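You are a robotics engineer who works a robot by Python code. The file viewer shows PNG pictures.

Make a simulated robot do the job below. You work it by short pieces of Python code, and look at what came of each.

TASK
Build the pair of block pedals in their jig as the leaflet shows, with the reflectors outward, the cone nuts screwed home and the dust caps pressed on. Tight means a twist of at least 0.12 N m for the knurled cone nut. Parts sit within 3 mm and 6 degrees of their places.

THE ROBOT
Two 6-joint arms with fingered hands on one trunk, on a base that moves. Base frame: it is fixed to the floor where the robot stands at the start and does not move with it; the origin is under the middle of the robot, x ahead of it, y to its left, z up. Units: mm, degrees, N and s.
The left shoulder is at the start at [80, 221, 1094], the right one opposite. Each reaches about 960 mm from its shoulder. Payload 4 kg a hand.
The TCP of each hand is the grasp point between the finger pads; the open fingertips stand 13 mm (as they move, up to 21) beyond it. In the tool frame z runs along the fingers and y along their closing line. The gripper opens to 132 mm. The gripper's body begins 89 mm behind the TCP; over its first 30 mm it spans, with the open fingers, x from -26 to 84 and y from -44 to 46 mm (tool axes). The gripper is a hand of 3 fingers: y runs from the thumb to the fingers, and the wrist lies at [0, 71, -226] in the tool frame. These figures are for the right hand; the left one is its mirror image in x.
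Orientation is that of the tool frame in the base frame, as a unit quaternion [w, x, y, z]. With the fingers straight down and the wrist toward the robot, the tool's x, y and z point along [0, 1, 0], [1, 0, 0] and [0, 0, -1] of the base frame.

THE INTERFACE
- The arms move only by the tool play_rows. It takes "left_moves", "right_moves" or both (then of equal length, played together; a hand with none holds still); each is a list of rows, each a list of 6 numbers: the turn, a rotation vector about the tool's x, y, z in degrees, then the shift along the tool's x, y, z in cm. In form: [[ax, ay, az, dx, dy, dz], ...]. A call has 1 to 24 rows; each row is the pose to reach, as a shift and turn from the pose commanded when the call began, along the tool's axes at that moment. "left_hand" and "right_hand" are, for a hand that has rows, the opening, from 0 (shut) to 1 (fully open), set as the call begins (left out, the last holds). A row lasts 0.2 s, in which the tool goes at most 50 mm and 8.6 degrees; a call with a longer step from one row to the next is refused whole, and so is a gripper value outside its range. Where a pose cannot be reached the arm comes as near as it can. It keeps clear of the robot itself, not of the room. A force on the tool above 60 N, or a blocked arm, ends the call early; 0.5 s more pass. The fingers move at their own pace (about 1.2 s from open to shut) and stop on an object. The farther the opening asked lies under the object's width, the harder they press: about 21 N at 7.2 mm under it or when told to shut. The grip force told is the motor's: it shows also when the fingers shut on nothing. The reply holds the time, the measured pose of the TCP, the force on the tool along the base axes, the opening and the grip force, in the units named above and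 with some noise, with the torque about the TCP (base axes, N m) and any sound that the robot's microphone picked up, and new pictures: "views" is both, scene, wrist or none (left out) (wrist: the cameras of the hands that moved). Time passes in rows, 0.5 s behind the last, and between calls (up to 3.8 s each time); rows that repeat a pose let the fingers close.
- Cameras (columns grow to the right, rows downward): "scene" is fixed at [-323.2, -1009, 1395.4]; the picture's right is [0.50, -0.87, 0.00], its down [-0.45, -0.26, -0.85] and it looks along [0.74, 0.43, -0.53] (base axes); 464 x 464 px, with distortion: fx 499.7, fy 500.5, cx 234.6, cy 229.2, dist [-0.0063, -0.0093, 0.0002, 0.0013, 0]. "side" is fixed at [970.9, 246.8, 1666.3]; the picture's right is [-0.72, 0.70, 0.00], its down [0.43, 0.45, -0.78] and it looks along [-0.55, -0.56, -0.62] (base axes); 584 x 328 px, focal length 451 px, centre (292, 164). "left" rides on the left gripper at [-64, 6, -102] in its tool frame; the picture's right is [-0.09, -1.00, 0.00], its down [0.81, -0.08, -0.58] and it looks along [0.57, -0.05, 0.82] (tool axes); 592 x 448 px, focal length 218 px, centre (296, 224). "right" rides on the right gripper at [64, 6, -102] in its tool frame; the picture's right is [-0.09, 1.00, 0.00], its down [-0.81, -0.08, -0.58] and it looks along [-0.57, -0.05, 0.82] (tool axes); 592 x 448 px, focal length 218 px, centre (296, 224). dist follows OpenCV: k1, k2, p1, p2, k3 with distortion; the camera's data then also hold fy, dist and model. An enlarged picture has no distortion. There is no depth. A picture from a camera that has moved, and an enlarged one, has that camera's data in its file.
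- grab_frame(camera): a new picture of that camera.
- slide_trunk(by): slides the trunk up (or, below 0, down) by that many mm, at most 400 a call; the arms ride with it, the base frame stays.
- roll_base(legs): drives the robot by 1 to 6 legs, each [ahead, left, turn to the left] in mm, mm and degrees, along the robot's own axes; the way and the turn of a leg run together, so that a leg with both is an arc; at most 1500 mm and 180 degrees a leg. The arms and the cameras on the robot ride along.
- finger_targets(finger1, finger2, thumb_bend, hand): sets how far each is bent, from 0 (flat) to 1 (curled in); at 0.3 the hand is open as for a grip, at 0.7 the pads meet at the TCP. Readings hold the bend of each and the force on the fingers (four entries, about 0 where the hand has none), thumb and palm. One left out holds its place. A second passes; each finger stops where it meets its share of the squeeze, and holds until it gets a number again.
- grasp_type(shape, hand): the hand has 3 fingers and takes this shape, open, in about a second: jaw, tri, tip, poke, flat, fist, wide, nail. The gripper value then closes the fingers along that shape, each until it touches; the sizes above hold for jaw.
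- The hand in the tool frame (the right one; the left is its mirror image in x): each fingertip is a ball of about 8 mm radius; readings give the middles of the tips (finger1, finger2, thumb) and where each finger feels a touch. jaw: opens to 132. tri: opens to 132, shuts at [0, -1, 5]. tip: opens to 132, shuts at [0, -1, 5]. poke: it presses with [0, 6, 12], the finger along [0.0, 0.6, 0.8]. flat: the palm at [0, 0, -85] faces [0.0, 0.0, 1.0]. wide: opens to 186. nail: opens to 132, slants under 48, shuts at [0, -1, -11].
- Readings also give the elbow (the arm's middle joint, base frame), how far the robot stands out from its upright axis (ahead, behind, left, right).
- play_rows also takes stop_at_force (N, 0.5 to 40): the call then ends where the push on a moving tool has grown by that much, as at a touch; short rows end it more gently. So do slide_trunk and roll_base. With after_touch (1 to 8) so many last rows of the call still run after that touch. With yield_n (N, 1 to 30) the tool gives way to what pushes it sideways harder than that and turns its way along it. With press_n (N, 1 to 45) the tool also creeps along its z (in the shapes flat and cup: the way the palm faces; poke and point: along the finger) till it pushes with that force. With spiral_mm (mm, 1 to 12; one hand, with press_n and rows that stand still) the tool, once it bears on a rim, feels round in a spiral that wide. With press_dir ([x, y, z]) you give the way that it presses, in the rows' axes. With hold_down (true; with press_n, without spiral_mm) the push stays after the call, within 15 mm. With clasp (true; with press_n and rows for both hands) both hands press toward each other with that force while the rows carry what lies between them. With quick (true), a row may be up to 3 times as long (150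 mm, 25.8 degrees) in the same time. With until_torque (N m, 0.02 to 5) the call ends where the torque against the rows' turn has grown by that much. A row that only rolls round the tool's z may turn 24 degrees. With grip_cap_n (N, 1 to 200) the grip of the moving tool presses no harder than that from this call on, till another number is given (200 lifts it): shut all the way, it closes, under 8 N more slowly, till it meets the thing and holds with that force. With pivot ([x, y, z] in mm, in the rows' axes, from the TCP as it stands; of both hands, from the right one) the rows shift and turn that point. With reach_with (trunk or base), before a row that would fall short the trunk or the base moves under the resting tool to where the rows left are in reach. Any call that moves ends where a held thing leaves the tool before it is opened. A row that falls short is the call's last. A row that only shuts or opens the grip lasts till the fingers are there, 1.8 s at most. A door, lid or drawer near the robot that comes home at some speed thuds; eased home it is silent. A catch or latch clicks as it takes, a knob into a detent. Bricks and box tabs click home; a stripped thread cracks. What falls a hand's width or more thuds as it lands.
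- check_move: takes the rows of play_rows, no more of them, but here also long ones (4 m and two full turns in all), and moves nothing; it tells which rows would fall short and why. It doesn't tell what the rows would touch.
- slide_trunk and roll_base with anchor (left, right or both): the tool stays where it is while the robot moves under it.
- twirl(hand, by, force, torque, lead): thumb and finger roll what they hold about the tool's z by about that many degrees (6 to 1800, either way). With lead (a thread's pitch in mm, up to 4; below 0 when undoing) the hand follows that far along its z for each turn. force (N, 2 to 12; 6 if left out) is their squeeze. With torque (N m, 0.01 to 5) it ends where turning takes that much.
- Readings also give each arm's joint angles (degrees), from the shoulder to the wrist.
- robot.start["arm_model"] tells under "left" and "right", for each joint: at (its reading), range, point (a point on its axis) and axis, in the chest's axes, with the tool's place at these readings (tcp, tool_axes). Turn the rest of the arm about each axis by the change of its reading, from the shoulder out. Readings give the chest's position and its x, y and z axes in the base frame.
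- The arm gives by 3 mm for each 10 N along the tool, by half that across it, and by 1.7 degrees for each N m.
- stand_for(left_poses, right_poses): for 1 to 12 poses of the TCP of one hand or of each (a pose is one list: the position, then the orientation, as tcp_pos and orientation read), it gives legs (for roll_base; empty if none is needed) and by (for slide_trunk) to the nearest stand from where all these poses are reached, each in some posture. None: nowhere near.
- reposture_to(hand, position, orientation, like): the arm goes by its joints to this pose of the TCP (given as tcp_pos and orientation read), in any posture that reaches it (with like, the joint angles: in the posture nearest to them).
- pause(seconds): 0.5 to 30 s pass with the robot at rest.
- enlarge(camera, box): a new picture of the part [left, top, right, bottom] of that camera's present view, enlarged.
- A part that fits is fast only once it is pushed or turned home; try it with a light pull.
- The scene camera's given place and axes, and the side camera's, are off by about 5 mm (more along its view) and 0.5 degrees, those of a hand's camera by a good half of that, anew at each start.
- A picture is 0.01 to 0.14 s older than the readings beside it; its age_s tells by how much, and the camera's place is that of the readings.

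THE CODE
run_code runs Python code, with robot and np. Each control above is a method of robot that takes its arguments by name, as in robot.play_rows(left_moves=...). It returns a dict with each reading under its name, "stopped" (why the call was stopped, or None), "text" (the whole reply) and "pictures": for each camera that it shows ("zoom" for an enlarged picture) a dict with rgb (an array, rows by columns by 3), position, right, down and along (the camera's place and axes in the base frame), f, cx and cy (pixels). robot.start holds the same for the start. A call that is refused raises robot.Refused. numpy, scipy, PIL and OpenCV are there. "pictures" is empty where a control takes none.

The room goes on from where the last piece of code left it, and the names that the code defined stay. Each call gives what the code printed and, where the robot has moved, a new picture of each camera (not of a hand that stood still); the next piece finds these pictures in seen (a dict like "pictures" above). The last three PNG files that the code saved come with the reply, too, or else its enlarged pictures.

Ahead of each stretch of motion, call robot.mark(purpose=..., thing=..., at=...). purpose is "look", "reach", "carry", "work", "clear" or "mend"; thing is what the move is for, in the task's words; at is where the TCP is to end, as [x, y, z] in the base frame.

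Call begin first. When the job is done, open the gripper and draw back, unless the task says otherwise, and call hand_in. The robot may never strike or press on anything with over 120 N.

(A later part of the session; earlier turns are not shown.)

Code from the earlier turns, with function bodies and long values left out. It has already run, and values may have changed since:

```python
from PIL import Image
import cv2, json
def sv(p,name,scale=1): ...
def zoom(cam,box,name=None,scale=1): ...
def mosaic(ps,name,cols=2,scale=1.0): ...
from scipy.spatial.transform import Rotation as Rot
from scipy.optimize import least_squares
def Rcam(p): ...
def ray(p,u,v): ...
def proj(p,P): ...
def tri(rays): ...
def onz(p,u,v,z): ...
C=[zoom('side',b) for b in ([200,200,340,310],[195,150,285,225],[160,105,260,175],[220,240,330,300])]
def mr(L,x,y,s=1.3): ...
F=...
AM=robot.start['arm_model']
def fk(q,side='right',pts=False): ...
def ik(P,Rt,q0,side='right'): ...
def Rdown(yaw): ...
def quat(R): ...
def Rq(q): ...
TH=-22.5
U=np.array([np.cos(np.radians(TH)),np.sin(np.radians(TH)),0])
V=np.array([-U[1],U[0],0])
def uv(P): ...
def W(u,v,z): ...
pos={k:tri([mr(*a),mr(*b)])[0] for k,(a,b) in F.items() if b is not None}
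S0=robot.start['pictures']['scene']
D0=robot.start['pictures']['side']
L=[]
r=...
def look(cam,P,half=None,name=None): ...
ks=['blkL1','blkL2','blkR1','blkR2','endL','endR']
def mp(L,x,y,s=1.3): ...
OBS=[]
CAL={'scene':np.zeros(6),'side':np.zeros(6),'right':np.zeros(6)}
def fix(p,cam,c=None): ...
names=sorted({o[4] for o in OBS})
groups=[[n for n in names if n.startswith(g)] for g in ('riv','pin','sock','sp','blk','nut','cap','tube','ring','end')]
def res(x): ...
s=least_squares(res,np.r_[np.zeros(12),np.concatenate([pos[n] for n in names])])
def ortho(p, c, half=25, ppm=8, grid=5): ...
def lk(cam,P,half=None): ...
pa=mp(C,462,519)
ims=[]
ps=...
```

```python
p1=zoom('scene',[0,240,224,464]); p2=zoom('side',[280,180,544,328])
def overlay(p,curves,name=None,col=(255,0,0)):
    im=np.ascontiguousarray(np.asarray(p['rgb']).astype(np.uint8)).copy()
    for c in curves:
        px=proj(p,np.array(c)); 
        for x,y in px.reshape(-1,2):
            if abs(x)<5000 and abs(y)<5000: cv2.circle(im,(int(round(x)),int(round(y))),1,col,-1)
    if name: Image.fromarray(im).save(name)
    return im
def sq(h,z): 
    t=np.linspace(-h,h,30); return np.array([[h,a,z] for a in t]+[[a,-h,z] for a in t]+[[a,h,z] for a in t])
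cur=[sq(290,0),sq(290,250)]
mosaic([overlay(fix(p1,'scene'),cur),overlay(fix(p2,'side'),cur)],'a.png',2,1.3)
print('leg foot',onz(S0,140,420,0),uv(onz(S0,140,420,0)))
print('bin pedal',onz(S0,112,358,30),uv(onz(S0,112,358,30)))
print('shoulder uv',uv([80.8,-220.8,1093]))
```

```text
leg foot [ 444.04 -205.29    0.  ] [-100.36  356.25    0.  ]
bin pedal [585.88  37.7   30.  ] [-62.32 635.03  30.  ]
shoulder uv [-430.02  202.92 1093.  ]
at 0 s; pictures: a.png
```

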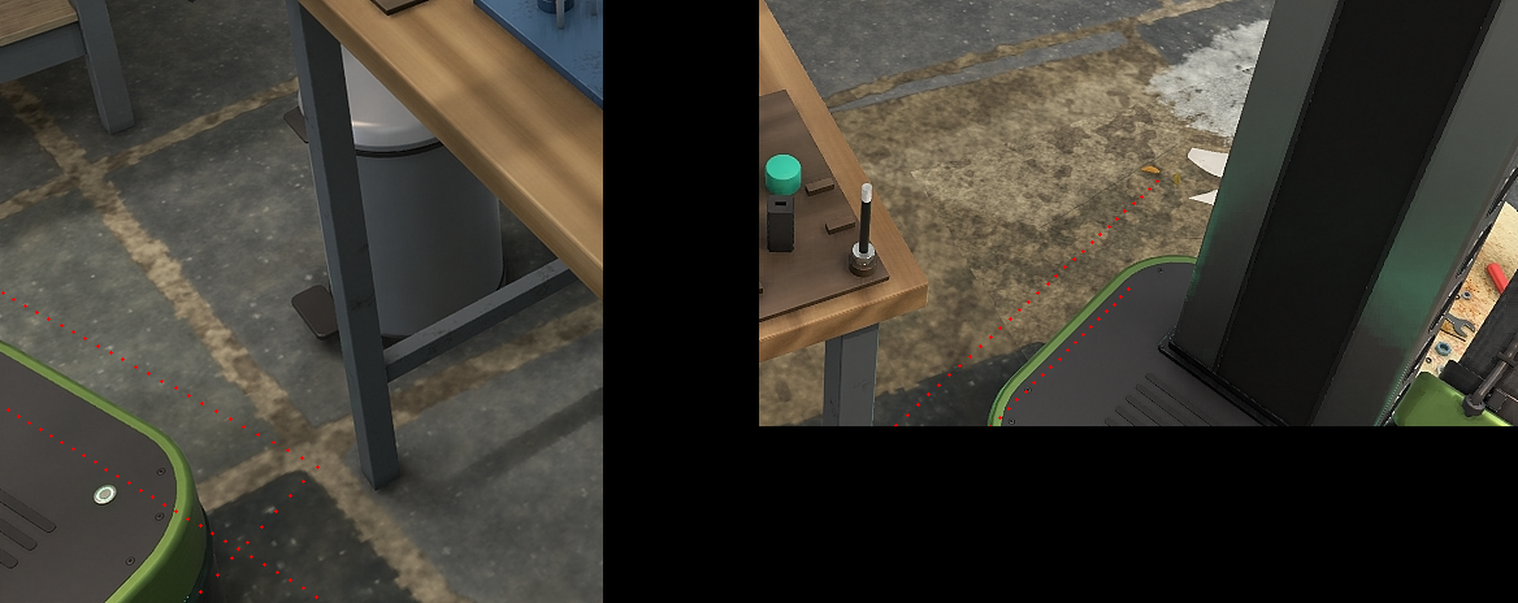

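```python
def Rp(psi): return Rdown(180+TH+psi)
poses={'spL':(-93,367,870,60),'spR':(-93,-166,870,0),'sockL':(0,70,830,0),'sockR':(0,-70,830,0),'outL':(0,97,875,0),'outR':(0,-97,875,0),'hiL':(0,70,900,0),
'ringL1':(-10,183,800,35),'ringL2':(-5,258,800,45),'ringR1':(34,-259,800,-20),'ringR2':(-57,-353,800,-30),'tubeR':(105,-289,840,-25),'tubeL':(49,288,840,45),
'inL':(91,329,805,175),'inL90':(91,329,805,85),'sock90':(0,70,830,90),'inR':(83,-212,805,0),'endL':(52,215,805,154),'endR':(42,-324,805,54),'L1':(-39,321,840,158),'L2':(-55,188,840,161),'R1':(-40,-185,840,90),'R2':(-79,-305,840,41)}
def feas(u,v,z,psi,sh,dz):
    ch=np.array([4.6+sh[0],-0.8+sh[1],1093+dz])
    q,e=ik(W(u,v,z)-ch,Rp(psi),[40,10,0,90,25,-75,150-0.8*max(psi,0)])
    return e<0.5,q
for sh in ([0,0],[40,-50],[70,-70]):
    print(sh,uv([80.8+sh[0],-220.8+sh[1],0]))
    for k,(u,v,z,psi) in poses.items():
        ok=[(dz,*feas(u,v,z,psi,sh,dz)) for dz in range(150,495,40)]
        ok2=[feas(u,v,z+60,psi,sh,dz)[0] for dz in range(150,495,40)]
        g=[o for o,o2 in zip(ok,ok2) if o[1] and o2]
        print('  ',k,[o[0] for o in g][:1]+[o[0] for o in g][-1:],np.round(g[-1][2]) if g else '')
```

```text
[0, 0] [-430.02  202.92    0.  ]
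   spL [150, 470] [  4.  -8.   0.  89.  32. -53. 126.]
   spR [150, 470] [ 77.  14.   0.  63.  38. -57. 110.]
   sockL [150, 470] [ 43.   4.   0.  68.  22. -37. 146.]
   sockR [150, 470] [ 60.  17.   0.  51.  36. -41. 120.]
   outL [150, 470] [ 39.   0.   0.  81.  15. -44. 156.]
   outR [150, 470] [ 63.  16.   0.  60.  33. -49. 124.]
   hiL [150, 470] [ 43.   1.   0.  85.  17. -49. 152.]
   ringL1 [150, 470] [ 32.   4.   0.  63.  40. -44. 112.]
   ringL2 [150, 470] [ 22.   5.   0.  61.  40. -44. 112.]
   ringR1 [150, 310] [ 70.  39.   0.  39.  25. -44. 139.]
   ringR2 [150, 310] [ 82.  45.   0.  27.  29. -40. 134.]
   tubeR [150, 230] [ 67.  52.   0.  34.  16. -49. 154.]
   tubeL [150, 470] [ 18.  12.   0.  60.  35. -46. 121.]
   inL [] 
   inL90 [150, 430] [ 16.  33.   0.  27.  46. -61.  78.]
   sock90 [350, 470] [ 48.  23.   0.  43.  35. -86.  55.]
   inR [150, 310] [ 66.  44.   0.  31.  36. -49. 119.]
   endL [] 
   endR [] 
   L1 [] 
   L2 [] 
   R1 [] 
   R2 [190, 310] [ 84.  48.   0.  28.  39. -88.  72.]
[40, -50] [-373.93  172.03    0.  ]
   spL [150, 470] [ -6. -14.   0.  94.  27. -48. 136.]
   spR [150, 470] [ 81.   4.   0.  75.  38. -62. 109.]
   sockL [150, 470] [ 41.  -6.   0.  80.  20. -37. 149.]
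   sockR [150, 470] [ 61.   5.   0.  67.  35. -45. 122.]
   outL [190, 470] [ 37.  -9.   0.  91.  13. -43. 160.]
   outR [150, 470] [ 64.   5.   0.  75.  32. -53. 125.]
   hiL [190, 470] [ 41.  -9.   0.  95.  16. -49. 155.]
   ringL1 [150, 470] [ 28.  -6.   0.  74.  38. -43. 117.]
   ringL2 [150, 470] [ 16.  -3.   0.  72.  37. -41. 119.]
   ringR1 [150, 390] [ 73.  30.   0.  39.  31. -38. 130.]
   ringR2 [150, 390] [ 85.  39.   0.  24.  38. -34. 120.]
   tubeR [150, 350] [ 69.  41.   0.  34.  21. -40. 147.]
   tubeL [150, 470] [ 12.   3.   0.  72.  31. -45. 128.]
   inL [] 
   inL90 [150, 470] [ 12.  25.   0.  34.  48. -57.  79.]
   sock90 [390, 470] [ 47.   9.   0.  62.  36. -91.  59.]
   inR [150, 390] [ 67.  34.   0.  34.  40. -45. 112.]
   endL [] 
   endR [150, 190] [ 79.  56.   0.  28.  37. -98.  71.]
   L1 [] 
   L2 [] 
   R1 [430, 430] [ 75.  34.   0.  32.  23. -99.  35.]
   R2 [270, 390] [ 88.  39.   0.  30.  38. -85.  65.]
[70, -70] [-338.56  165.03    0.  ]
   spL [190, 470] [-11. -18.   0.  97.  24. -45. 142.]
   spR [190, 470] [ 85.   1.   0.  80.  39. -65. 106.]
   sockL [150, 470] [ 42. -11.   0.  85.  21. -37. 148.]
   sockR [150, 470] [ 64.  -0.   0.  74.  35. -47. 120.]
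   outL [190, 470] [ 37. -15.   0.  95.  14. -43. 159.]
   outR [150, 470] [ 67.   0.   0.  81.  33. -56. 123.]
   hiL [190, 470] [ 42. -14.   0. 100.  17. -48. 153.]
   ringL1 [150, 470] [ 27. -11.   0.  79.  38. -42. 117.]
   ringL2 [150, 470] [ 14.  -9.   0.  77.  36. -40. 121.]
   ringR1 [150, 430] [ 75.  29.   0.  34.  38. -34. 121.]
   ringR2 [150, 390] [ 88.  30.   0.  39.  35. -41. 124.]
   tubeR [150, 390] [ 71.  37.   0.  36.  25. -37. 142.]
   tubeL [150, 470] [ 10.  -2.   0.  78.  30. -44. 132.]
   inL [430, 430] [  5.  37.   0.  20.  14. -95.  19.]
   inL90 [150, 470] [ 10.  16.   0.  48.  45. -59.  85.]
   sock90 [390, 470] [ 49.   3.   0.  70.  35. -93.  59.]
   inR [150, 430] [ 70.  32.   0.  30.  45. -42. 103.]
   endL [470, 470] [ 20.  21.   0.  40.  18. -97.  25.]
   endR [190, 230] [ 81.  49.   0.  35.  37. -99.  69.]
   L1 [470, 470] [   3.    4.    0.   70.   26. -105.   42.]
   L2 [] 
   R1 [470, 470] [ 77.  34.   0.  24.  22. -93.  30.]
   R2 [310, 430] [ 91.  42.   0.  18.  38. -78.  56.]
at 0 s; pictures: none, as the robot has not moved
```

```python
def Rpt(psi,t=0): return Rp(psi)@Rot.from_euler('x',-t,degrees=True).as_matrix()
def feasF(u,v,z,psi,sh,dz,t=0):
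    ch=np.array([4.6+sh[0],-0.8+sh[1],1093+dz]); best=None
    for q0 in ([40,10,0,70,-150,60,-30-0.8*max(psi,0)],[60,35,0,30,-145,85,-120],[10,0,0,70,-160,100,-150]):
        q,e=ik(W(u,v,z)-ch,Rpt(psi,t),q0)
        if best is None or e<best[1]: best=(q,e)
        if e<.5: break
    return best[1]<0.5,best[0]
print(Rpt(0,10)[:,2]@Rp(0)[:,1])
poses['hioutL']=(0,97,935,0)
for sh in ([90,-45],):
    print(sh,uv([80.8+sh[0],-220.8+sh[1],0]))
    for k,(u,v,z,psi) in poses.items():
      for t in ((0,10) if psi>50 and k not in('spL',) else (0,)):
        ok=[(dz,*feasF(u,v,z,psi,sh,dz,t)) for dz in range(210,495,40)]
        ok2=[feasF(u,v,z+40,psi,sh,dz,t)[0] for dz in range(210,495,40)]
        g=[o for o,o2 in zip(ok,ok2) if o[1] and o2]
        print('  ',k,t,[o[0] for o in g][:1]+[o[0] for o in g][-1:],np.round(g[0][2]) if g else '',np.round(g[-1][2]) if g else '')
```

```text
0.17364817766693036
[90, -45] [-329.65  195.78    0.  ]
   spL 0 [210, 490] [  -6.  -17.    0.  142. -160.   89.  -25.] [  -6.  -20.    0.   95. -151.   44.  -47.]
   spR 0 [210, 490] [  88.    8.    0.  115. -143.  102.  -51.] [  88.    6.    0.   71. -139.   64.  -80.]
   sockL 0 [210, 490] [  49.  -11.    0.  129. -163.   81.  -23.] [  49.   -9.    0.   79. -152.   37.  -44.]
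   sockR 0 [210, 490] [  68.    2.    0.  116. -153.   88.  -40.] [  69.    4.    0.   65. -141.   46.  -68.]
   outL 0 [450, 490] [  44.  -15.    0.   99. -162.   48.  -29.] [  44.  -13.    0.   91. -160.   42.  -32.]
   outR 0 [210, 490] [  71.    8.    0.  117. -151.   95.  -38.] [  71.    4.    0.   73. -144.   54.  -64.]
   hiL 0 [210, 490] [  49.   -5.    0.  136. -164.   94.  -19.] [  49.  -13.    0.   95. -158.   48.  -36.]
   ringL1 0 [210, 490] [  34.  -16.    0.  128. -152.   83.  -43.] [  34.  -10.    0.   74. -137.   43.  -73.]
   ringL2 0 [210, 490] [  20.  -15.    0.  127. -154.   82.  -39.] [  20.   -9.    0.   73. -138.   41.  -69.]
   ringR1 0 [210, 410] [  78.   23.    0.   82. -157.   72.  -36.] [  78.   31.    0.   34. -142.   37.  -61.]
   ringR2 0 [210, 370] [  90.   29.    0.   73. -155.   70.  -40.] [  90.   35.    0.   35. -144.   42.  -59.]
   tubeR 0 [210, 370] [  73.   35.    0.   69. -163.   68.  -27.] [  73.   40.    0.   33. -154.   39.  -41.]
   tubeL 0 [210, 490] [  15.   -4.    0.  123. -157.   87.  -32.] [  15.   -3.    0.   75. -146.   44.  -57.]
   inL 0 []  
   inL 10 []  
   inL90 0 [210, 490] [  14.    7.    0.  104. -141.   99.  -66.] [  14.   16.    0.   44. -133.   59. -101.]
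   inL90 10 [210, 490] [   9.   10.    0.  103. -151.  101.  -62.] [   9.   17.    0.   44. -145.   56.  -90.]
   sock90 0 [410, 490] [  53.    1.    0.   82. -145.  104. -118.] [  54.    6.    0.   63. -147.   92. -127.]
   sock90 10 [370, 490] [  48.   -3.    0.   95. -152.  105. -111.] [  48.    2.    0.   69. -153.   86. -121.]
   inR 0 [210, 410] [  73.   25.    0.   80. -150.   78.  -49.] [  73.   34.    0.   31. -136.   45.  -77.]
   endL 0 [450, 450] [  24.   16.    0.   51. -164.  105. -157.] [  24.   16.    0.   51. -164.  105. -157.]
   endL 10 []  
   endR 0 [210, 210] [  83.   57.    0.   22. -144.   97. -116.] [  83.   57.    0.   22. -144.   97. -116.]
   endR 10 [210, 250] [  80.   49.    0.   39. -152.   99. -109.] [  80.   53.    0.   25. -152.   90. -114.]
   L1 0 [490, 490] [   7.    3.    0.   68. -156.  104. -144.] [   7.    3.    0.   68. -156.  104. -144.]
   L1 10 [450, 490] [   3.   -5.    0.   86. -160.  103. -138.] [   3.   -3.    0.   76. -160.   97. -140.]
   L2 0 []  
   L2 10 []  
   R1 0 [450, 450] [  80.   38.    0.   22. -160.   95. -152.] [  80.   38.    0.   22. -160.   95. -152.]
   R1 10 [410, 490] [  78.   21.    0.   59. -163.  105. -144.] [  78.   32.    0.   26. -163.   84. -151.]
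   R2 0 [250, 370] [  93.   33.    0.   65. -140.  110. -101.] [  93.   38.    0.   37. -143.   91. -116.]
   hioutL 0 [490, 490] [  44.  -16.    0.  103. -163.   51.  -28.] [  44.  -16.    0.  103. -163.   51.  -28.]
at 0 s; pictures: none, as the robot has not moved
```

```python
def feasN(u,v,z,psi,sh,dz,t=0):
    ch=np.array([4.6+sh[0],-0.8+sh[1],1093+dz]); best=None
    for q0 in ([40,10,0,70,25,-70,150-0.8*max(psi,0)],[60,35,0,30,35,-85,60],[10,0,0,70,15,-100,25]):
        q,e=ik(W(u,v,z)-ch,Rpt(psi,t),q0)
        if best is None or e<best[1]: best=(q,e)
        if e<.5: break
    return best[1]<0.5,best[0]
for sh in ([75,-75],):
    print(sh,uv([80.8+sh[0],-220.8+sh[1],0]))
    for k,(u,v,z,psi) in poses.items():
      for t in ((0,10) if psi>50 and k not in('spL',) else (0,)):
        ok=[(dz,*feasN(u,v,z,psi,sh,dz,t)) for dz in range(210,495,20)]
        ok2=[feasN(u,v,z+35,psi,sh,dz,t)[0] for dz in range(210,495,20)]
        g=[o for o,o2 in zip(ok,ok2) if o[1] and o2]
        print('  ',k,t,[o[0] for o in g][:1]+[o[0] for o in g][-1:],np.round(g[0][2]) if g else '',np.round(g[-1][2]) if g else '')
q0=np.array(AM['right']['at'])
for nm,a in (('spR',(-93,-166,960,0)),('spL',(-93,367,960,60))):
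    ok,q1=feasN(*a,[75,-75],380); print(nm,ok,q1)
    ch=np.array([79.6,-75.8,1473])
    P0=fk(q0)[0];P1=fk(q1)[0]
    for s in np.linspace(0,1,11):
        T,R=fk(q0+(q1-q0)*s); d=(P1-P0)/np.linalg.norm(P1-P0)
        print('   ',T+ch,R[:,2],round(np.linalg.norm(np.cross(T-P0,d))))
```

```text
[75, -75] [-332.03  162.33    0.  ]
   spL 0 [210, 490] [-13. -14.   0. 139.  16. -88. 160.] [-13. -17.   0.  93.  24. -41. 142.]
   spR 0 [210, 490] [  86.    4.    0.  120.   36. -101.  132.] [ 86.   1.   0.  76.  40. -63. 103.]
   sockL 0 [210, 490] [ 42. -13.   0. 130.  13. -80. 162.] [ 42. -11.   0.  81.  23. -34. 145.]
   sockR 0 [210, 490] [ 64.  -1.   0. 119.  25. -87. 144.] [ 64.   0.   0.  69.  38. -45. 117.]
   outL 0 [210, 490] [ 37. -10.   0. 137.   9. -87. 169.] [ 37. -15.   0.  92.  14. -39. 158.]
   outR 0 [210, 490] [ 67.   4.   0. 121.  27. -94. 145.] [ 68.   0.   0.  78.  35. -53. 120.]
   hiL 0 [210, 490] [ 42.  -7.   0. 138.  12. -93. 165.] [ 42. -15.   0.  96.  18. -45. 152.]
   ringL1 0 [210, 490] [ 27. -16.   0. 128.  24. -80. 143.] [ 27. -10.   0.  74.  41. -39. 114.]
   ringL2 0 [210, 490] [ 13. -14.   0. 126.  22. -79. 147.] [ 13.  -8.   0.  72.  39. -37. 119.]
   ringR1 0 [210, 450] [ 76.  19.   0.  88.  21. -73. 147.] [ 76.  33.   0.  23.  47. -29. 111.]
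   ringR2 0 [210, 410] [ 89.  24.   0.  81.  23. -72. 143.] [ 89.  32.   0.  32.  39. -37. 118.]
   tubeR 0 [210, 410] [ 71.  31.   0.  76.  16. -70. 156.] [ 71.  38.   0.  29.  28. -33. 137.]
   tubeL 0 [210, 490] [ 10.  -2.   0. 122.  20. -85. 152.] [ 10.  -2.   0.  74.  31. -41. 130.]
   inL 0 [410, 430] [   4.   29.    0.   39.   15. -105.   22.] [  4.  34.   0.  26.  15. -98.  20.]
   inL 10 [390, 470] [   3.   18.    0.   62.   13. -107.   26.] [  3.  28.   0.  30.  12. -86.  21.]
   inL90 0 [210, 490] [ 10.   9.   0. 103.  38. -96. 117.] [  9.  18.   0.  41.  48. -56.  81.]
   inL90 10 [210, 490] [  5.  11.   0. 101.  28. -99. 121.] [  4.  20.   0.  39.  35. -53.  93.]
   sock90 0 [350, 490] [  49.   -2.    0.   96.   38. -110.   72.] [ 49.   4.   0.  66.  35. -90.  57.]
   sock90 10 [330, 490] [  43.   -4.    0.  104.   29. -108.   77.] [ 43.   0.   0.  71.  28. -84.  63.]
   inR 0 [210, 430] [ 70.  21.   0.  86.  29. -79. 134.] [ 70.  30.   0.  34.  44. -43. 105.]
   endL 0 [430, 490] [  20.   15.    0.   57.   19. -108.   29.] [ 20.  24.   0.  31.  18. -91.  23.]
   endL 10 [390, 490] [  17.    6.    0.   78.   16. -109.   33.] [ 17.  13.   0.  50.  15. -89.  28.]
   endR 0 [210, 270] [  81.   46.    0.   44.   38. -104.   72.] [ 81.  52.   0.  21.  36. -91.  62.]
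   endR 10 [210, 310] [  78.   42.    0.   53.   29. -104.   75.] [ 78.  54.   0.  12.  29. -78.  62.]
   L1 0 [450, 490] [   2.    2.    0.   76.   27. -108.   44.] [   2.    5.    0.   66.   26. -101.   40.]
   L1 10 [410, 490] [  -2.   -4.    0.   91.   23. -108.   50.] [ -2.  -0.   0.  74.  21. -95.  44.]
   L2 0 []  
   L2 10 [450, 490] [  20.  -10.    0.   90.   11. -109.   23.] [  20.   -8.    0.   81.   11. -102.   21.]
   R1 0 [430, 470] [  78.   25.    0.   48.   22. -107.   35.] [ 78.  31.   0.  30.  21. -95.  30.]
   R1 10 [410, 490] [  75.   16.    0.   66.   18. -107.   39.] [ 75.  23.   0.  41.  18. -89.  33.]
   R2 0 [270, 430] [  91.   28.    0.   72.   40. -110.   80.] [ 91.  38.   0.  25.  37. -81.  58.]
   hioutL 0 [210, 490] [  37.   -3.    0.  142.    9. -100.  171.] [ 37. -17.   0. 104.  12. -49. 161.]
spR True [ 85.56  -0.36   0.   111.35  34.79 -90.22 123.64]
    [ 297.3 -422.4 1511.9] [ 0. -0. -1.] 0
    [ 221.35 -442.16 1542.62] [-0.49  0.03 -0.87] 83
    [ 178.63 -468.24 1610.8 ] [-0.86  0.1  -0.5 ] 150
    [ 183.05 -520.42 1687.36] [-1.    0.09  0.01] 205
    [ 228.4  -609.19 1733.35] [-0.88 -0.08  0.47] 276
    [ 291.22 -725.68 1714.46] [-0.59 -0.4   0.7 ] 361
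    [ 342.29 -840.55 1615.88] [-0.28 -0.76  0.59] 425
    [ 360.67 -914.42 1450.28] [-0.05 -0.98  0.18] 424
    [ 342.45 -915.28 1254.82] [ 0.04 -0.93 -0.37] 340
    [ 299.64 -834.19 1077.67] [ 0.03 -0.56 -0.82] 186
    [ 250.99 -690.61  960.  ] [-0. -0. -1.] 0
spL True [-12.78 -19.16   0.   128.62  16.39 -72.97 155.71]
    [ 297.3 -422.4 1511.9] [ 0. -0. -1.] 0
    [ 247.62 -426.88 1526.27] [-0.46 -0.07 -0.88] 44
    [ 229.34 -442.44 1578.39] [-0.82 -0.21 -0.53] 48
    [ 267.06 -464.16 1644.58] [-0.91 -0.41 -0.02] 13
    [ 366.36 -478.07 1687.99] [-0.65 -0.61  0.45] 115
    [ 505.5  -467.99 1673.21] [-0.12 -0.72  0.69] 245
    [ 640.2  -425.47 1582.79] [ 0.47 -0.67  0.58] 349
    [ 720.83 -356.63 1426.95] [ 0.86 -0.48  0.16] 384
    [ 713.82 -281.03 1241.16] [ 0.89 -0.25 -0.38] 326
    [ 616.06 -222.62 1072.28] [ 0.55 -0.07 -0.83] 186
    [ 454.96 -198.18  960.  ] [ 0. -0. -1.] 0
at 0 s; pictures: none, as the robot has not moved
```

```python
ST={'r':robot.start}
def show(r,extra=()):
    ST['r']=r
    P=np.array(r['right_tcp_pos']);R=Rq(r['right_orientation'])
    psi=(np.degrees(np.arctan2(R[1,1],R[0,1]))-180-TH+180)%360-180
    print('t',r['time_s'],'stop',r['stopped'],'| uvz',uv(P),'psi %.2f'%psi,'tilt uv',np.degrees([R[:,2]@U,R[:,2]@V]),'| F',np.array([np.dot(r['right_wrist_force'],U),np.dot(r['right_wrist_force'],V),r['right_wrist_force'][2]]),'T',r['right_wrist_torque'])
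    print('   gap',r['right_finger_gap'],'grip',r['right_grasp_force'],'tips',r['right_fingertips'],'ff',r['right_finger forces'],'q',r['right_joint angles'],'chest z',r['chest position'][2])
    known=('time_s','left_','right_tcp','right_orientation','right_wrist','right_finger','right_grasp','right_shape','right_bend','right_joint','right_elbow','trunk travel','robot x','stands out','chest')
    for l in r['text'].split('\n'):
        if not l.startswith(known): print('   >',l)
    return r
robot.mark(purpose='reach',thing='spindle',at=[float(x) for x in W(-93,-166,960)])
show(robot.slide_trunk(by=400))
r=show(robot.roll_base(legs=[[75,-75,0]])); print(r['robot x, y, heading'],r['chest position'],r['chest axes'])
```

```text
t 5.4 stop None | uvz [-247.07  139.61 1530.9 ] psi -157.42 tilt uv [-0.19 -0.17] | F [ 0.25 -0.33  0.3 ] T [-0.01, -0.03, -0.01]
   gap 131.9 grip 0.1 tips [[11.9, 74.0, 6.0], [-11.9, 73.6, 5.5], [0.5, -75.8, 4.3]] ff [0.1, 0.0, 0.0, 0.0, 0.0, 0.1] q [31.0, 75.8, 0.0, 132.1, 21.4, 114.7, -15.3] chest z 1492.4
t 7.4 stop None | uvz [-153.02   99.66 1531.2 ] psi -157.66 tilt uv [-0.04 -0.11] | F [-0.08  0.72 -0.2 ] T [-0.01, 0.02, -0.01]
   gap 131.9 grip 0.1 tips [[11.9, 74.0, 6.0], [-11.9, 73.6, 5.5], [0.5, -75.8, 4.3]] ff [0.0, 0.1, 0.0, 0.0, 0.0, 0.0] q [30.9, 76.0, 0.0, 132.3, 21.3, 114.5, -15.4] chest z 1492.6
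[74.9, -74.8, -0.2] [78.7, -75.3, 1492.6] [[1.0, -0.0022, -0.0022], [0.0022, 1.0, 0.0001], [0.0022, -0.0001, 1.0]]
at 7 s; pictures: scene, right, left, side
```

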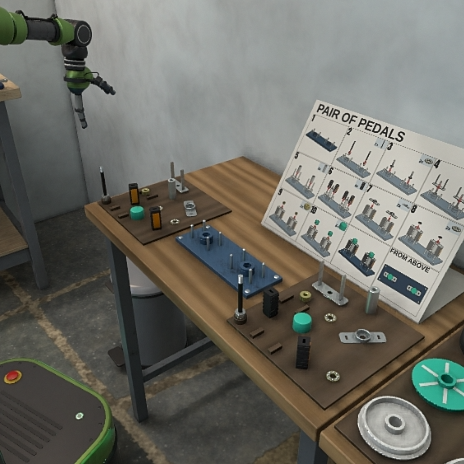

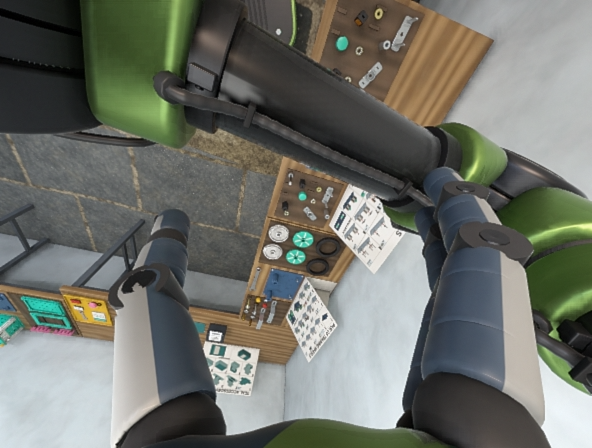

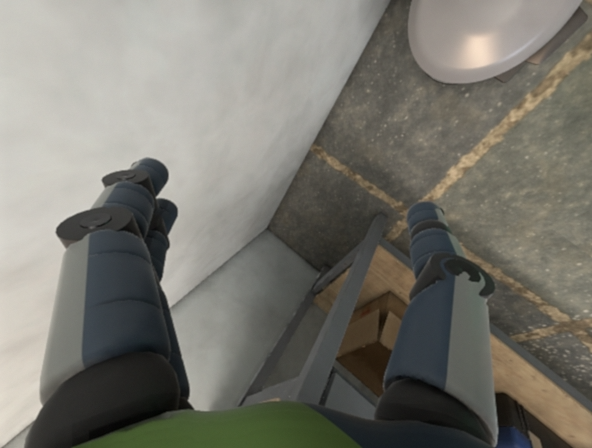

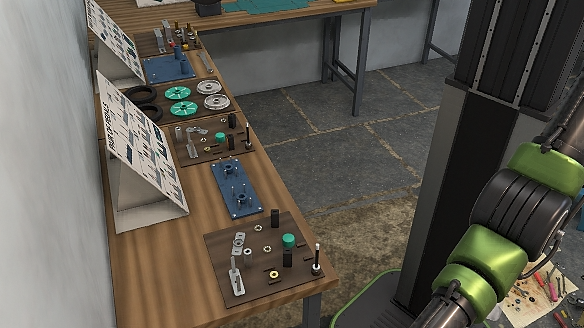

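```python
P=W(-93,-166,1040)
ok,q1=feasN(-93,-166,1040,0,[75,-75],400); print(ok,q1)
try:
    r=show(robot.reposture_to(hand='right',position=[float(x) for x in P],orientation=quat(Rp(0)),like=[float(x) for x in q1]))
except robot.Refused as e: print('refused',e)
```

```text
True [ 85.53   2.8    0.   118.36  35.23 -98.54 129.51]
t 16.0 stop None | uvz [ -93.64 -165.72 1038.7 ] psi -0.25 tilt uv [-0.16 -0.44] | F [ 0.58 -0.09  0.3 ] T [-0.01, -0.01, -0.01]
   gap 131.9 grip 0.2 tips [[11.9, 74.0, 6.0], [-11.9, 73.6, 5.5], [0.5, -75.8, 4.3]] ff [0.0, 0.1, 0.1, 0.0, 0.0, 0.0] q [85.4, 2.7, 0.0, 118.8, 35.2, -98.5, 129.7] chest z 1492.5
at 16 s; pictures: scene, right, side
```

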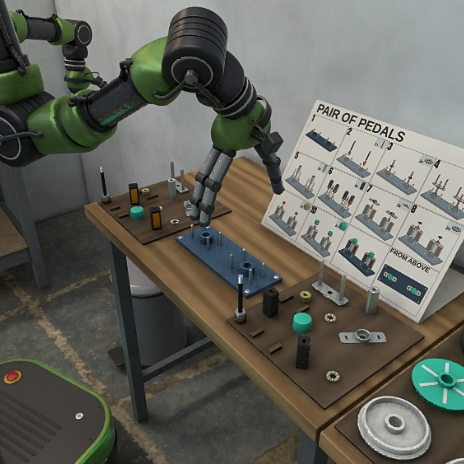

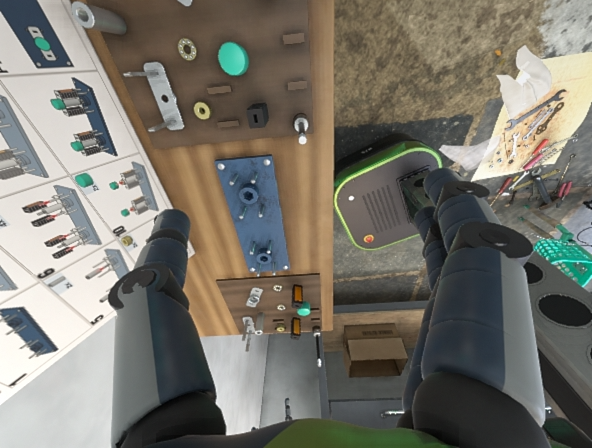

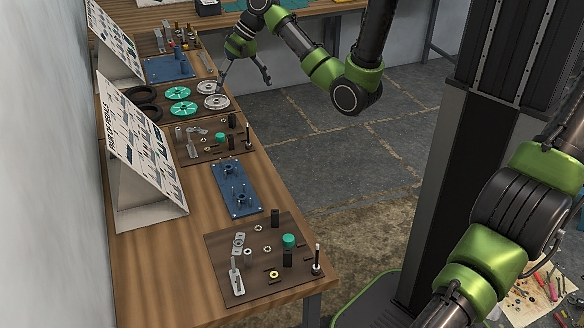

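```python
from scipy import ndimage as ndi
def circ(r,n=72,c=(0,0),a0=0,a1=360):
    a=np.radians(np.linspace(a0,a1,n,endpoint=False)); N=np.c_[np.cos(a),np.sin(a)]; return np.c_[N*r+c,N]
def poly(vs,step=.5,trim=.6):
    out=[]
    for a,b in zip(vs,np.roll(vs,-1,0)):
        L=np.linalg.norm(b-a);t=(b-a)/L
        for s in np.arange(trim,L-trim+1e-6,step): out.append(np.r_[a+t*s,t[1],-t[0]])
    return np.array(out)
def rect(a,b,c=(0,0),trim=.6): return poly(np.array([[a/2,-b/2],[a/2,b/2],[-a/2,b/2],[-a/2,-b/2]])+c,trim=trim)
def hexa(af): a=np.radians(30+60*np.arange(6)); return poly(np.c_[np.cos(a),np.sin(a)]*af/np.sqrt(3))
def rot2(S,deg):
    a=np.radians(deg);M=np.array([[np.cos(a),-np.sin(a)],[np.sin(a),np.cos(a)]]); return np.c_[S[:,:2]@M.T,S[:,2:]@M.T]
def fit2(p,c,S,ang=0,rng=3,arng=0,ppm=10,sig=2.0,axes=None,view=None):
    """fit outline S (u,v,nu,nv) in the plane through c; returns centre, angle, score, picture"""
    e1,e2=(U,V) if axes is None else axes
    half=np.abs(rot2(S,ang)[:,:2]).max()+rng+3; n=int(2*half*ppm); a=(np.arange(n)-(n-1)/2)/ppm
    X=np.array(c)[None,None]-a[:,None,None]*e1-a[None,:,None]*e2
    px=proj(p,X).astype(np.float32)
    im=cv2.remap(np.asarray(p['rgb']).astype(np.float32),px[...,0],px[...,1],cv2.INTER_CUBIC,borderMode=cv2.BORDER_REPLICATE)
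    L=np.sqrt(np.clip(im,1,255))
    gu=[-ndi.gaussian_filter(L[...,k],sig,order=(1,0)) for k in range(3)]; gv=[-ndi.gaussian_filter(L[...,k],sig,order=(0,1)) for k in range(3)]
    def sc(d,an):
        T=rot2(S,an); d=np.atleast_2d(d)
        rr=(n-1)/2-(T[None,:,0]+d[:,0:1])*ppm; cc=(n-1)/2-(T[None,:,1]+d[:,1:2])*ppm
        e=0
        for k in range(3):
            g=ndi.map_coordinates(gu[k],[rr,cc],order=1)*T[:,2]+ndi.map_coordinates(gv[k],[rr,cc],order=1)*T[:,3]; e=e+g*g
        return (e**.35).mean(1)
    best=(-1,)
    g=np.arange(-rng,rng+.01,.25); D=np.array(np.meshgrid(g,g)).reshape(2,-1).T
    for an in (np.arange(-arng,arng+.01,2)+ang if arng else [ang]):
        s=sc(D,an); k=s.argmax()
        if s[k]>best[0]: best=(s[k],D[k],an)
    from scipy.optimize import minimize
    if arng:
        o=minimize(lambda x:-sc(x[:2],best[2]+x[2]*5)[0],np.r_[best[1],0],method='Nelder-Mead',options={'initial_simplex':np.r_[best[1],0]+np.r_[np.zeros((1,3)),np.eye(3)*.15],'xatol':.005,'fatol':1e-6}); d=o.x[:2];an=best[2]+o.x[2]*5
    else:
        o=minimize(lambda x:-sc(x,ang)[0],best[1],method='Nelder-Mead',options={'initial_simplex':best[1]+np.r_[np.zeros((1,2)),np.eye(2)*.15],'xatol':.005,'fatol':1e-6}); d=o.x;an=ang
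    v=(255*(np.clip(im,0,255)/255.)**0.7).astype(np.uint8)
    v=cv2.resize(v,(280,280),interpolation=cv2.INTER_AREA if n>280 else cv2.INTER_CUBIC); k=280/n
    T=rot2(S,an)
    for t in T[::2]: cv2.circle(v,(int(round((n/2-(t[1]+d[1])*ppm)*k-.5)),int(round((n/2-(t[0]+d[0])*ppm)*k-.5))),1,(255,0,0),-1)
    return np.array(c)+d[0]*e1+d[1]*e2,an,-o.fun,v
SH={'sock':np.r_[hexa(15.6),circ(15,60)],'blk':np.r_[rect(9.2,4.2),rect(20,19,trim=3)],'cap':circ(14.5),'nut':np.r_[circ(9.8),circ(4.8,36)],'tube':np.r_[circ(8.8),circ(5.2,40)],'ring':np.r_[circ(10,60),circ(4.8,40)],'riv':circ(4,40),'sp':circ(3.7,30)}
ANG={'blkL1':-22,'blkL2':-19,'blkR1':90,'blkR2':41}
def shape(k): return SH[[s for s in SH if k.startswith(s)][0]]
def rawlook(cam,P,mm=28):
    base=CUR[cam]; dist=(np.array(P)-base['position'])@base['along']
    h,w=base['rgb'].shape[:2]; hw=max(w/12,mm/dist*base['f']*max(w/h,1)); hh=hw*h/w
    c=proj(fix(base,cam),P); c=np.clip(c,[hw,hh],[w-hw,h-hh])
    return zoom(cam,np.round([c[0]-hw,c[1]-hh,c[0]+hw,c[1]+hh]))
CUR={'scene':S0,'side':D0}
def cur(): CUR['right']=robot.grab_frame(camera='right')['pictures']['right']; return CUR['right']
p=cur(); r=ST['r']; Rt=Rq(r['right_orientation'])
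print(Rt.T@(p['position']-r['right_tcp_pos']),np.round(Rcam(p)@Rt,4).tolist())
p=robot.start['pictures']['right'];r=robot.start; Rt=Rq(r['right_orientation'])
print(Rt.T@(p['position']-r['right_tcp_pos']),np.round(Rcam(p)@Rt,4).tolist())
FEAT=['sockL','sockR','blkR1','blkL1','blkL2','blkR2','capR','capL','nutR','nutL','tubeR','tubeL','ringR1','ringL1','ringL2','ringR2','riv_LN','riv_LF','riv_RN','riv_RF']
OBS=[]
def measure(cam,ks,rng=1.5,tag=None):
    ims=[];out=[]
    for k in ks:
        p=rawlook(cam,pos[k]); pf=fix(p,cam)
        c,an,s,v=fit2(pf,pos[k],shape(k),ANG.get(k,0),rng,4 if k in ANG else 0)
        u_,v_=proj(pf,c); q={a:b for a,b in p.items() if a!='rgb'}
        out.append((cam,q,u_,v_,k,tag)); cv2.putText(v,k,(3,14),0,.5,(255,255,0),1); ims.append(v)
        print(cam,k,(uv(c)-uv(pos[k]))[:2],round(an,1),round(s,2))
    return out,ims
o1,i1=measure('scene',FEAT); mosaic(i1,'a.png',5)
o2,i2=measure('side',FEAT); mosaic(i2,'b.png',5)
HK=['sockL','sockR','blkR1','capR','nutR','tubeR','ringR1','riv_LN','riv_LF','riv_RN','riv_RF','blkL2','capL','ringL1','tubeL']
o3,i3=measure('right',HK,10,'v1'); mosaic(i3,'c.png',5)
```

```text
[  65.8     4.8  -101.88] [[-0.0917, 0.9958, 0.0005], [-0.8125, -0.0744, -0.5781], [-0.5757, -0.0535, 0.8159]]
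[  63.84    7.76 -102.62] [[-0.0931, 0.9957, -0.0019], [-0.8152, -0.0774, -0.5739], [-0.5716, -0.0518, 0.8189]]
scene sockL [-0.15  0.44] 0 0.76
scene sockR [-0.15 -0.25] 0 0.81
scene blkR1 [0.05 0.05] 90.0 0.8
scene blkL1 [-0.05 -0.34] -23.3 0.75
scene blkL2 [-0.43 -0.35] -19.1 0.67
scene blkR2 [-0.03 -0.  ] 42.6 0.85
scene capR [ 0.21 -0.09] 0 0.96
scene capL [-0.31  0.64] 0 0.76
scene nutR [-0.22 -0.3 ] 0 0.89
scene nutL [0.44 1.15] 0 0.71
scene tubeR [0.61 0.35] 0 0.53
scene tubeL [0.38 0.59] 0 0.58
scene ringR1 [-0.12 -0.17] 0 1.03
scene ringL1 [-0.05 -0.07] 0 0.85
scene ringL2 [-0.07 -0.39] 0 0.48
scene ringR2 [-0.4  -0.26] 0 1.16
scene riv_LN [-0.9  -0.65] 0 0.66
scene riv_LF [-0.9  -1.21] 0 0.69
scene riv_RN [-0.85 -0.7 ] 0 0.69
scene riv_RF [-1.   -0.63] 0 0.71
side sockL [-0.05  0.  ] 0 0.92
side sockR [-0.05 -0.45] 0 0.65
side blkR1 [0.75 0.85] 90.0 0.73
side blkL1 [0.36 0.21] -24.0 0.86
side blkL2 [0.02 0.35] -20.1 0.96
side blkR2 [0.74 1.04] 42.6 0.74
side capR [ 0.43 -0.1 ] 0 0.76
side capL [-0.33  0.38] 0 0.86
side nutR [0.07 0.18] 0 0.78
side nutL [0.56 1.48] 0 1.66
side tubeR [0.46 0.22] 0 0.67
side tubeL [ 0.29 -0.18] 0 1.13
side ringR1 [0.27 0.67] 0 0.72
side ringL1 [0.14 0.21] 0 1.12
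side ringL2 [-0.33 -0.52] 0 1.3
side ringR2 [0.03 0.81] 0 0.66
side riv_LN [-0.32  1.  ] 0 0.57
side riv_LF [-0.22  0.8 ] 0 0.69
side riv_RN [-0.1   1.05] 0 0.63
side riv_RF [-1.05  0.45] 0 0.48
right sockL [-5.65 -1.7 ] 0 0.83
right sockR [-5.58 -3.48] 0 0.86
right blkR1 [-5.41 -4.23] 89.4 0.65
right capR [-4.75 -5.16] 0 0.48
right nutR [-4.76 -5.4 ] 0 0.74
right tubeR [-2.5  -6.81] 0 0.44
right ringR1 [-4.99 -6.26] 0 0.88
right riv_LN [-5.99 -2.86] 0 0.55
right riv_LF [-6.2  -3.39] 0 0.58
right riv_RN [-6.95 -3.17] 0 0.54
right riv_RF [-6.25 -3.51] 0 0.54
right blkL2 [-6.07 -0.85] -19.8 0.6
right capL [-6.4  -0.74] 0 0.63
right ringL1 [-5.72 -1.91] 0 0.74
right tubeL [-4.87 -1.02] 0 0.58
at 16 s; pictures: a.png, b.png, c.png
```

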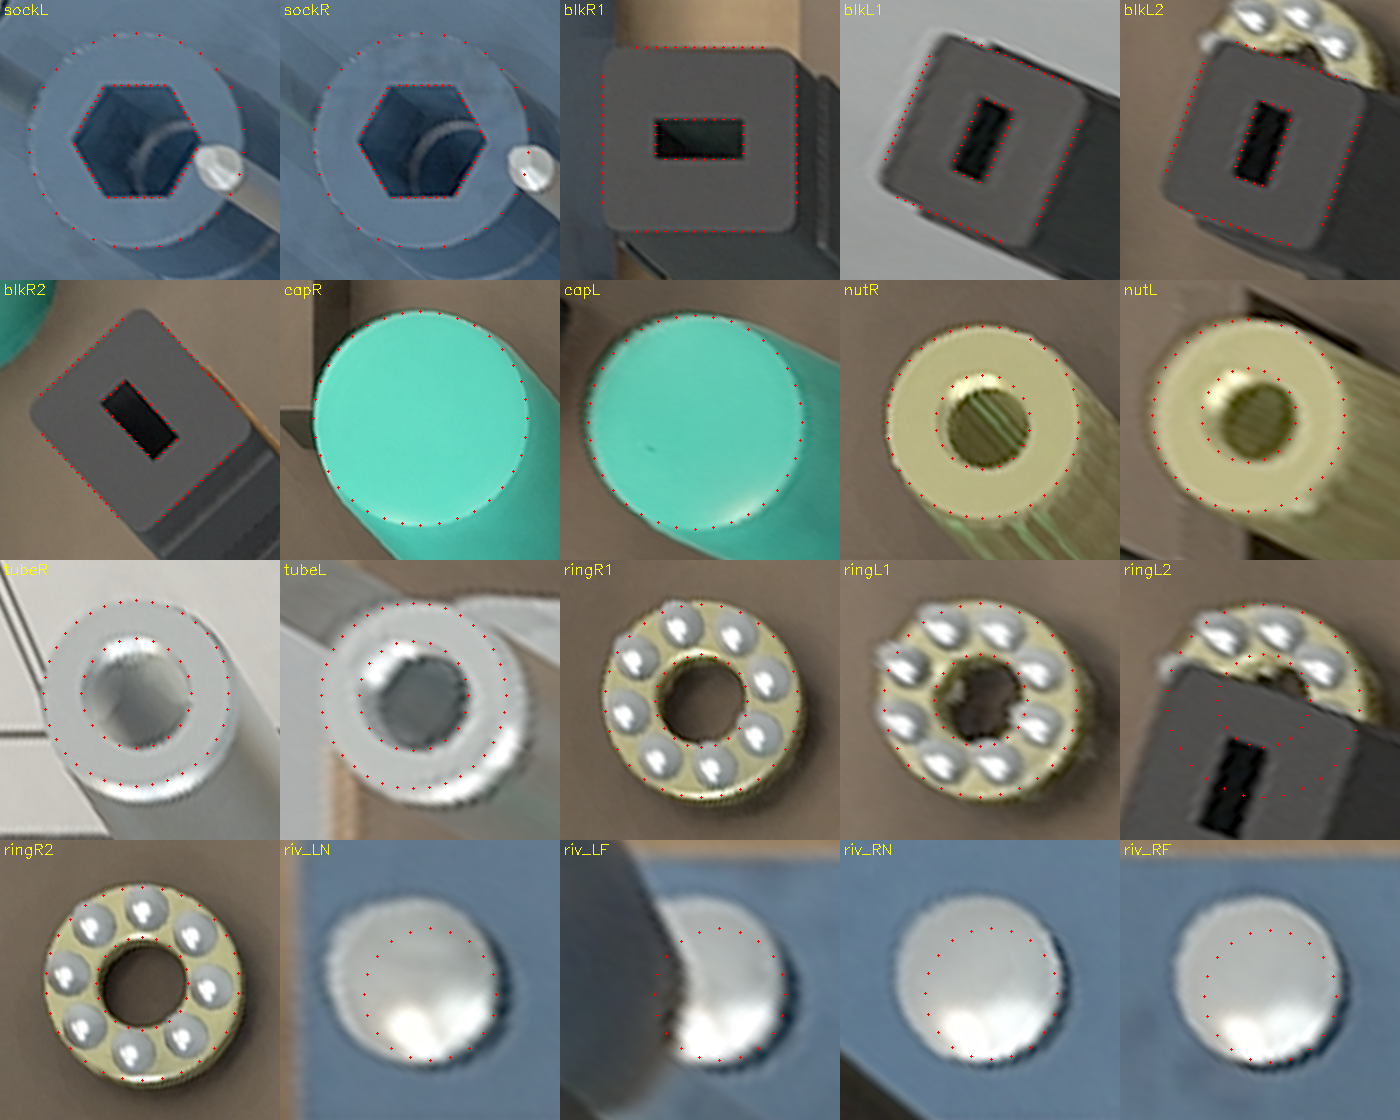

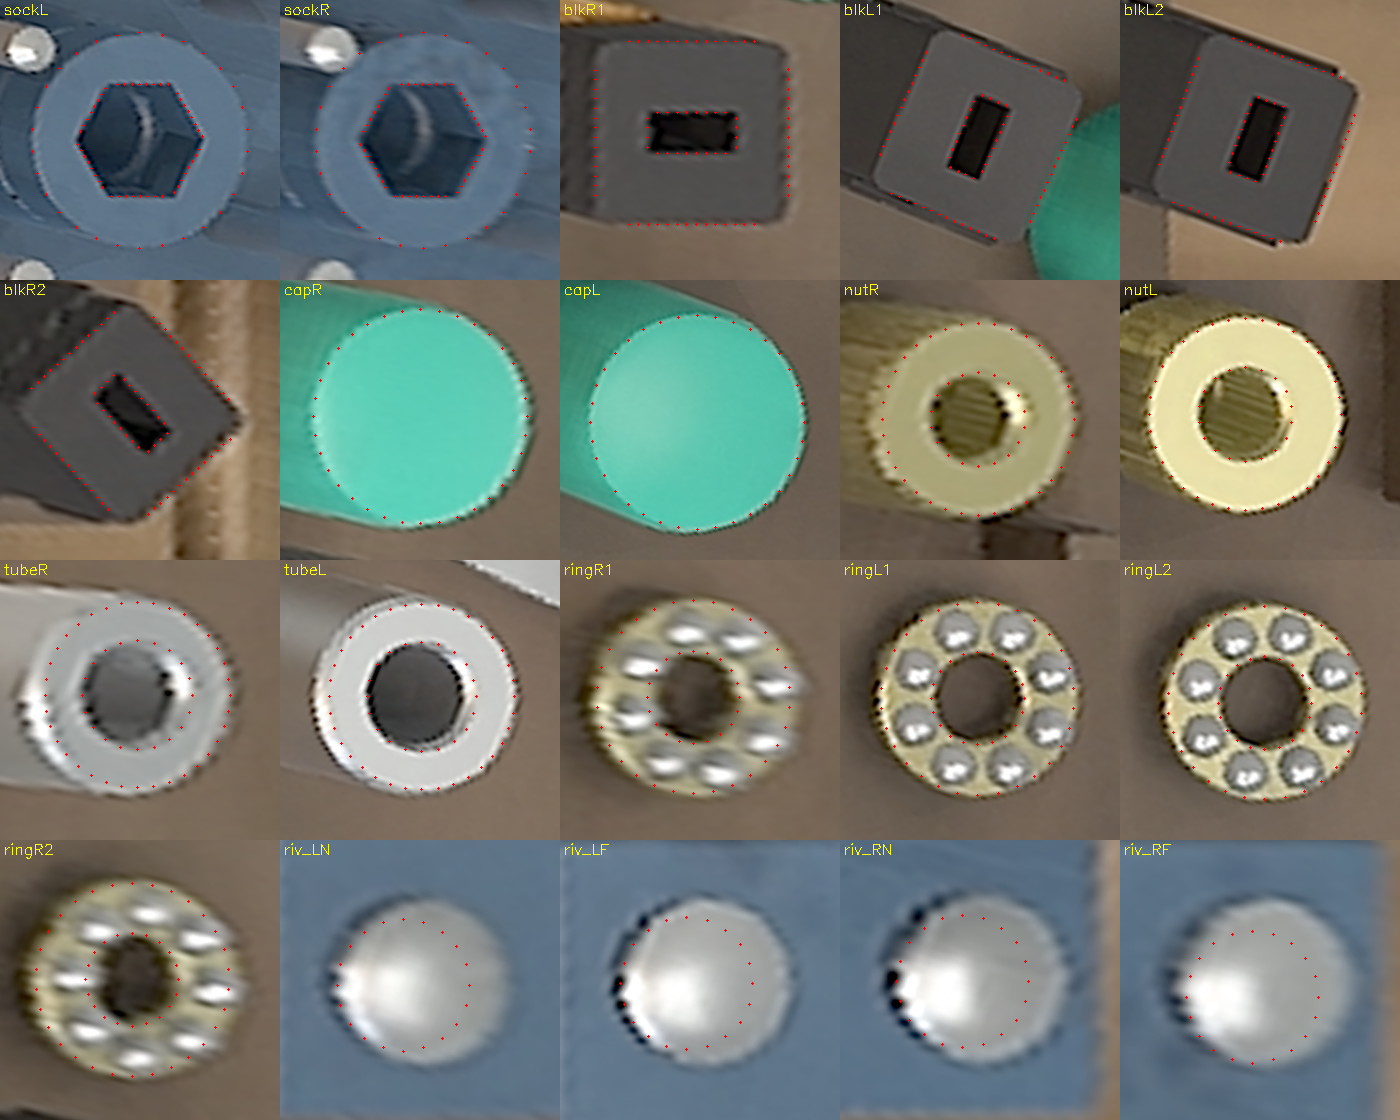

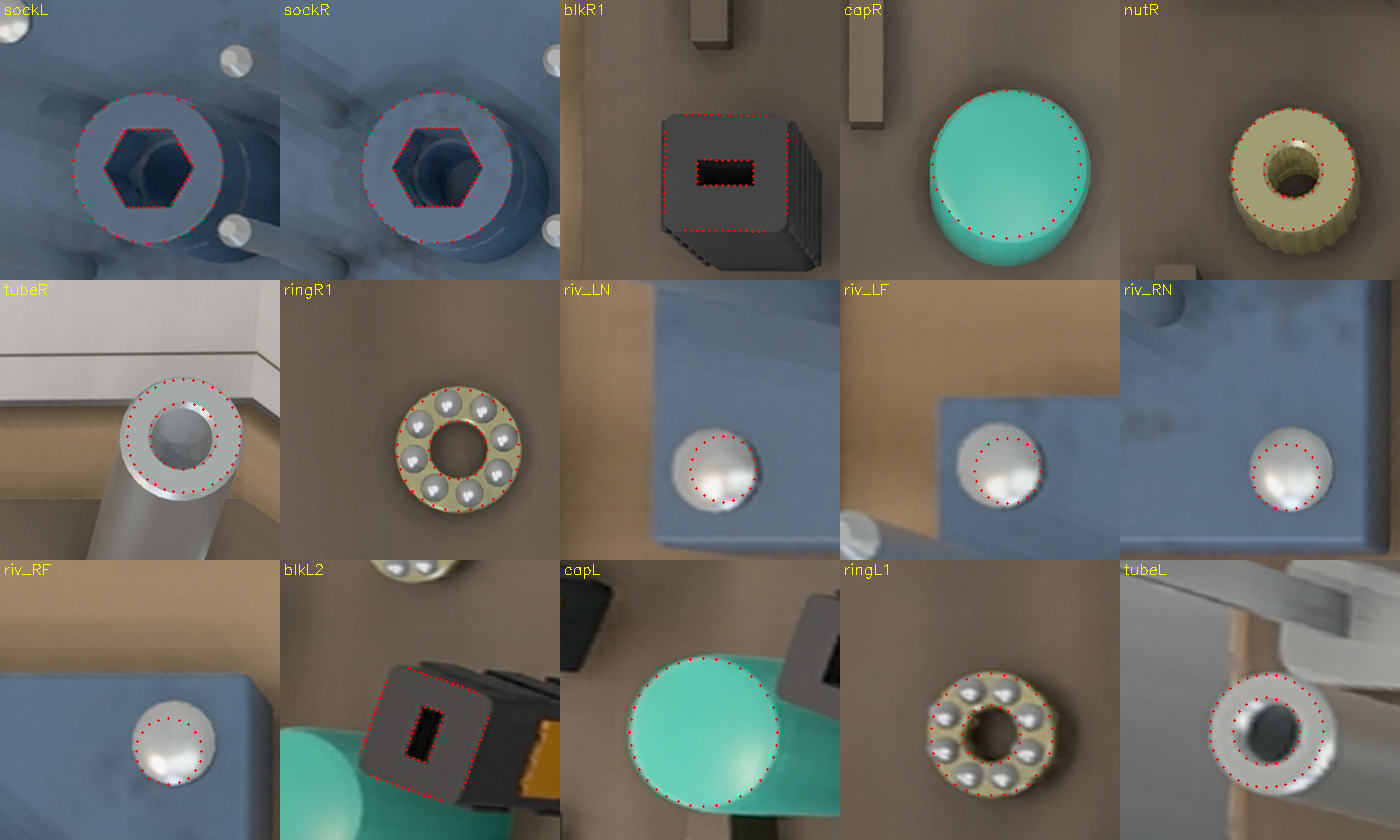

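```python
SH['riv']=circ(5,40)
RV=['riv_LN','riv_LF','riv_RN','riv_RF']
import io,contextlib
with contextlib.redirect_stdout(io.StringIO()):
    a1,_=measure('scene',['riv_LN','riv_RN','riv_RF']);a2,_=measure('side',RV);a3,_=measure('right',RV,10,'v1')
OBS=[o for o in o1 if not o[4].startswith('riv') and o[4]!='ringL2']+[o for o in o2+o3 if not o[4].startswith('riv')]+a1+a2+a3
pA=cur()
r=show(robot.grasp_type(shape='tri',hand='right'))
pB=cur()
for p in(pA,pB): print(p['position'],np.round(Rcam(p),4).tolist(),p['age_s'])
print(r['right_tcp_pos'],r['right_orientation'])
```

```text
t 16.9 stop None | uvz [ -92.75 -165.78 1039.  ] psi -0.25 tilt uv [-0.16 -0.44] | F [ 0.55  0.77 -0.1 ] T [-0.02, 0.01, 0.01]
   gap 131.9 grip 0.0 tips [[11.9, 74.0, 6.0], [-11.9, 73.6, 5.5], [0.5, -75.8, 4.3]] ff [0.0, 0.0, 0.1, 0.0, 0.1, 0.0] q [85.3, 2.8, 0.0, 118.8, 35.2, -98.5, 129.8] chest z 1492.5
[ 221.2 -748.3 1141.1] [[-0.8829, 0.4696, 0.0015], [0.386, 0.724, 0.5716], [0.2674, 0.5053, -0.8205]] 0.032
[ 222.7 -747.4 1141.9] [[-0.8826, 0.4702, 0.0011], [0.3863, 0.7238, 0.5717], [0.268, 0.505, -0.8205]] 0.035
[251.3, -690.5, 1039.0] [-0.004, -0.554, 0.833, -0.001]
at 17 s; pictures: scene, side, 179_zoom.png, 180_zoom.png, 181_zoom.png
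```

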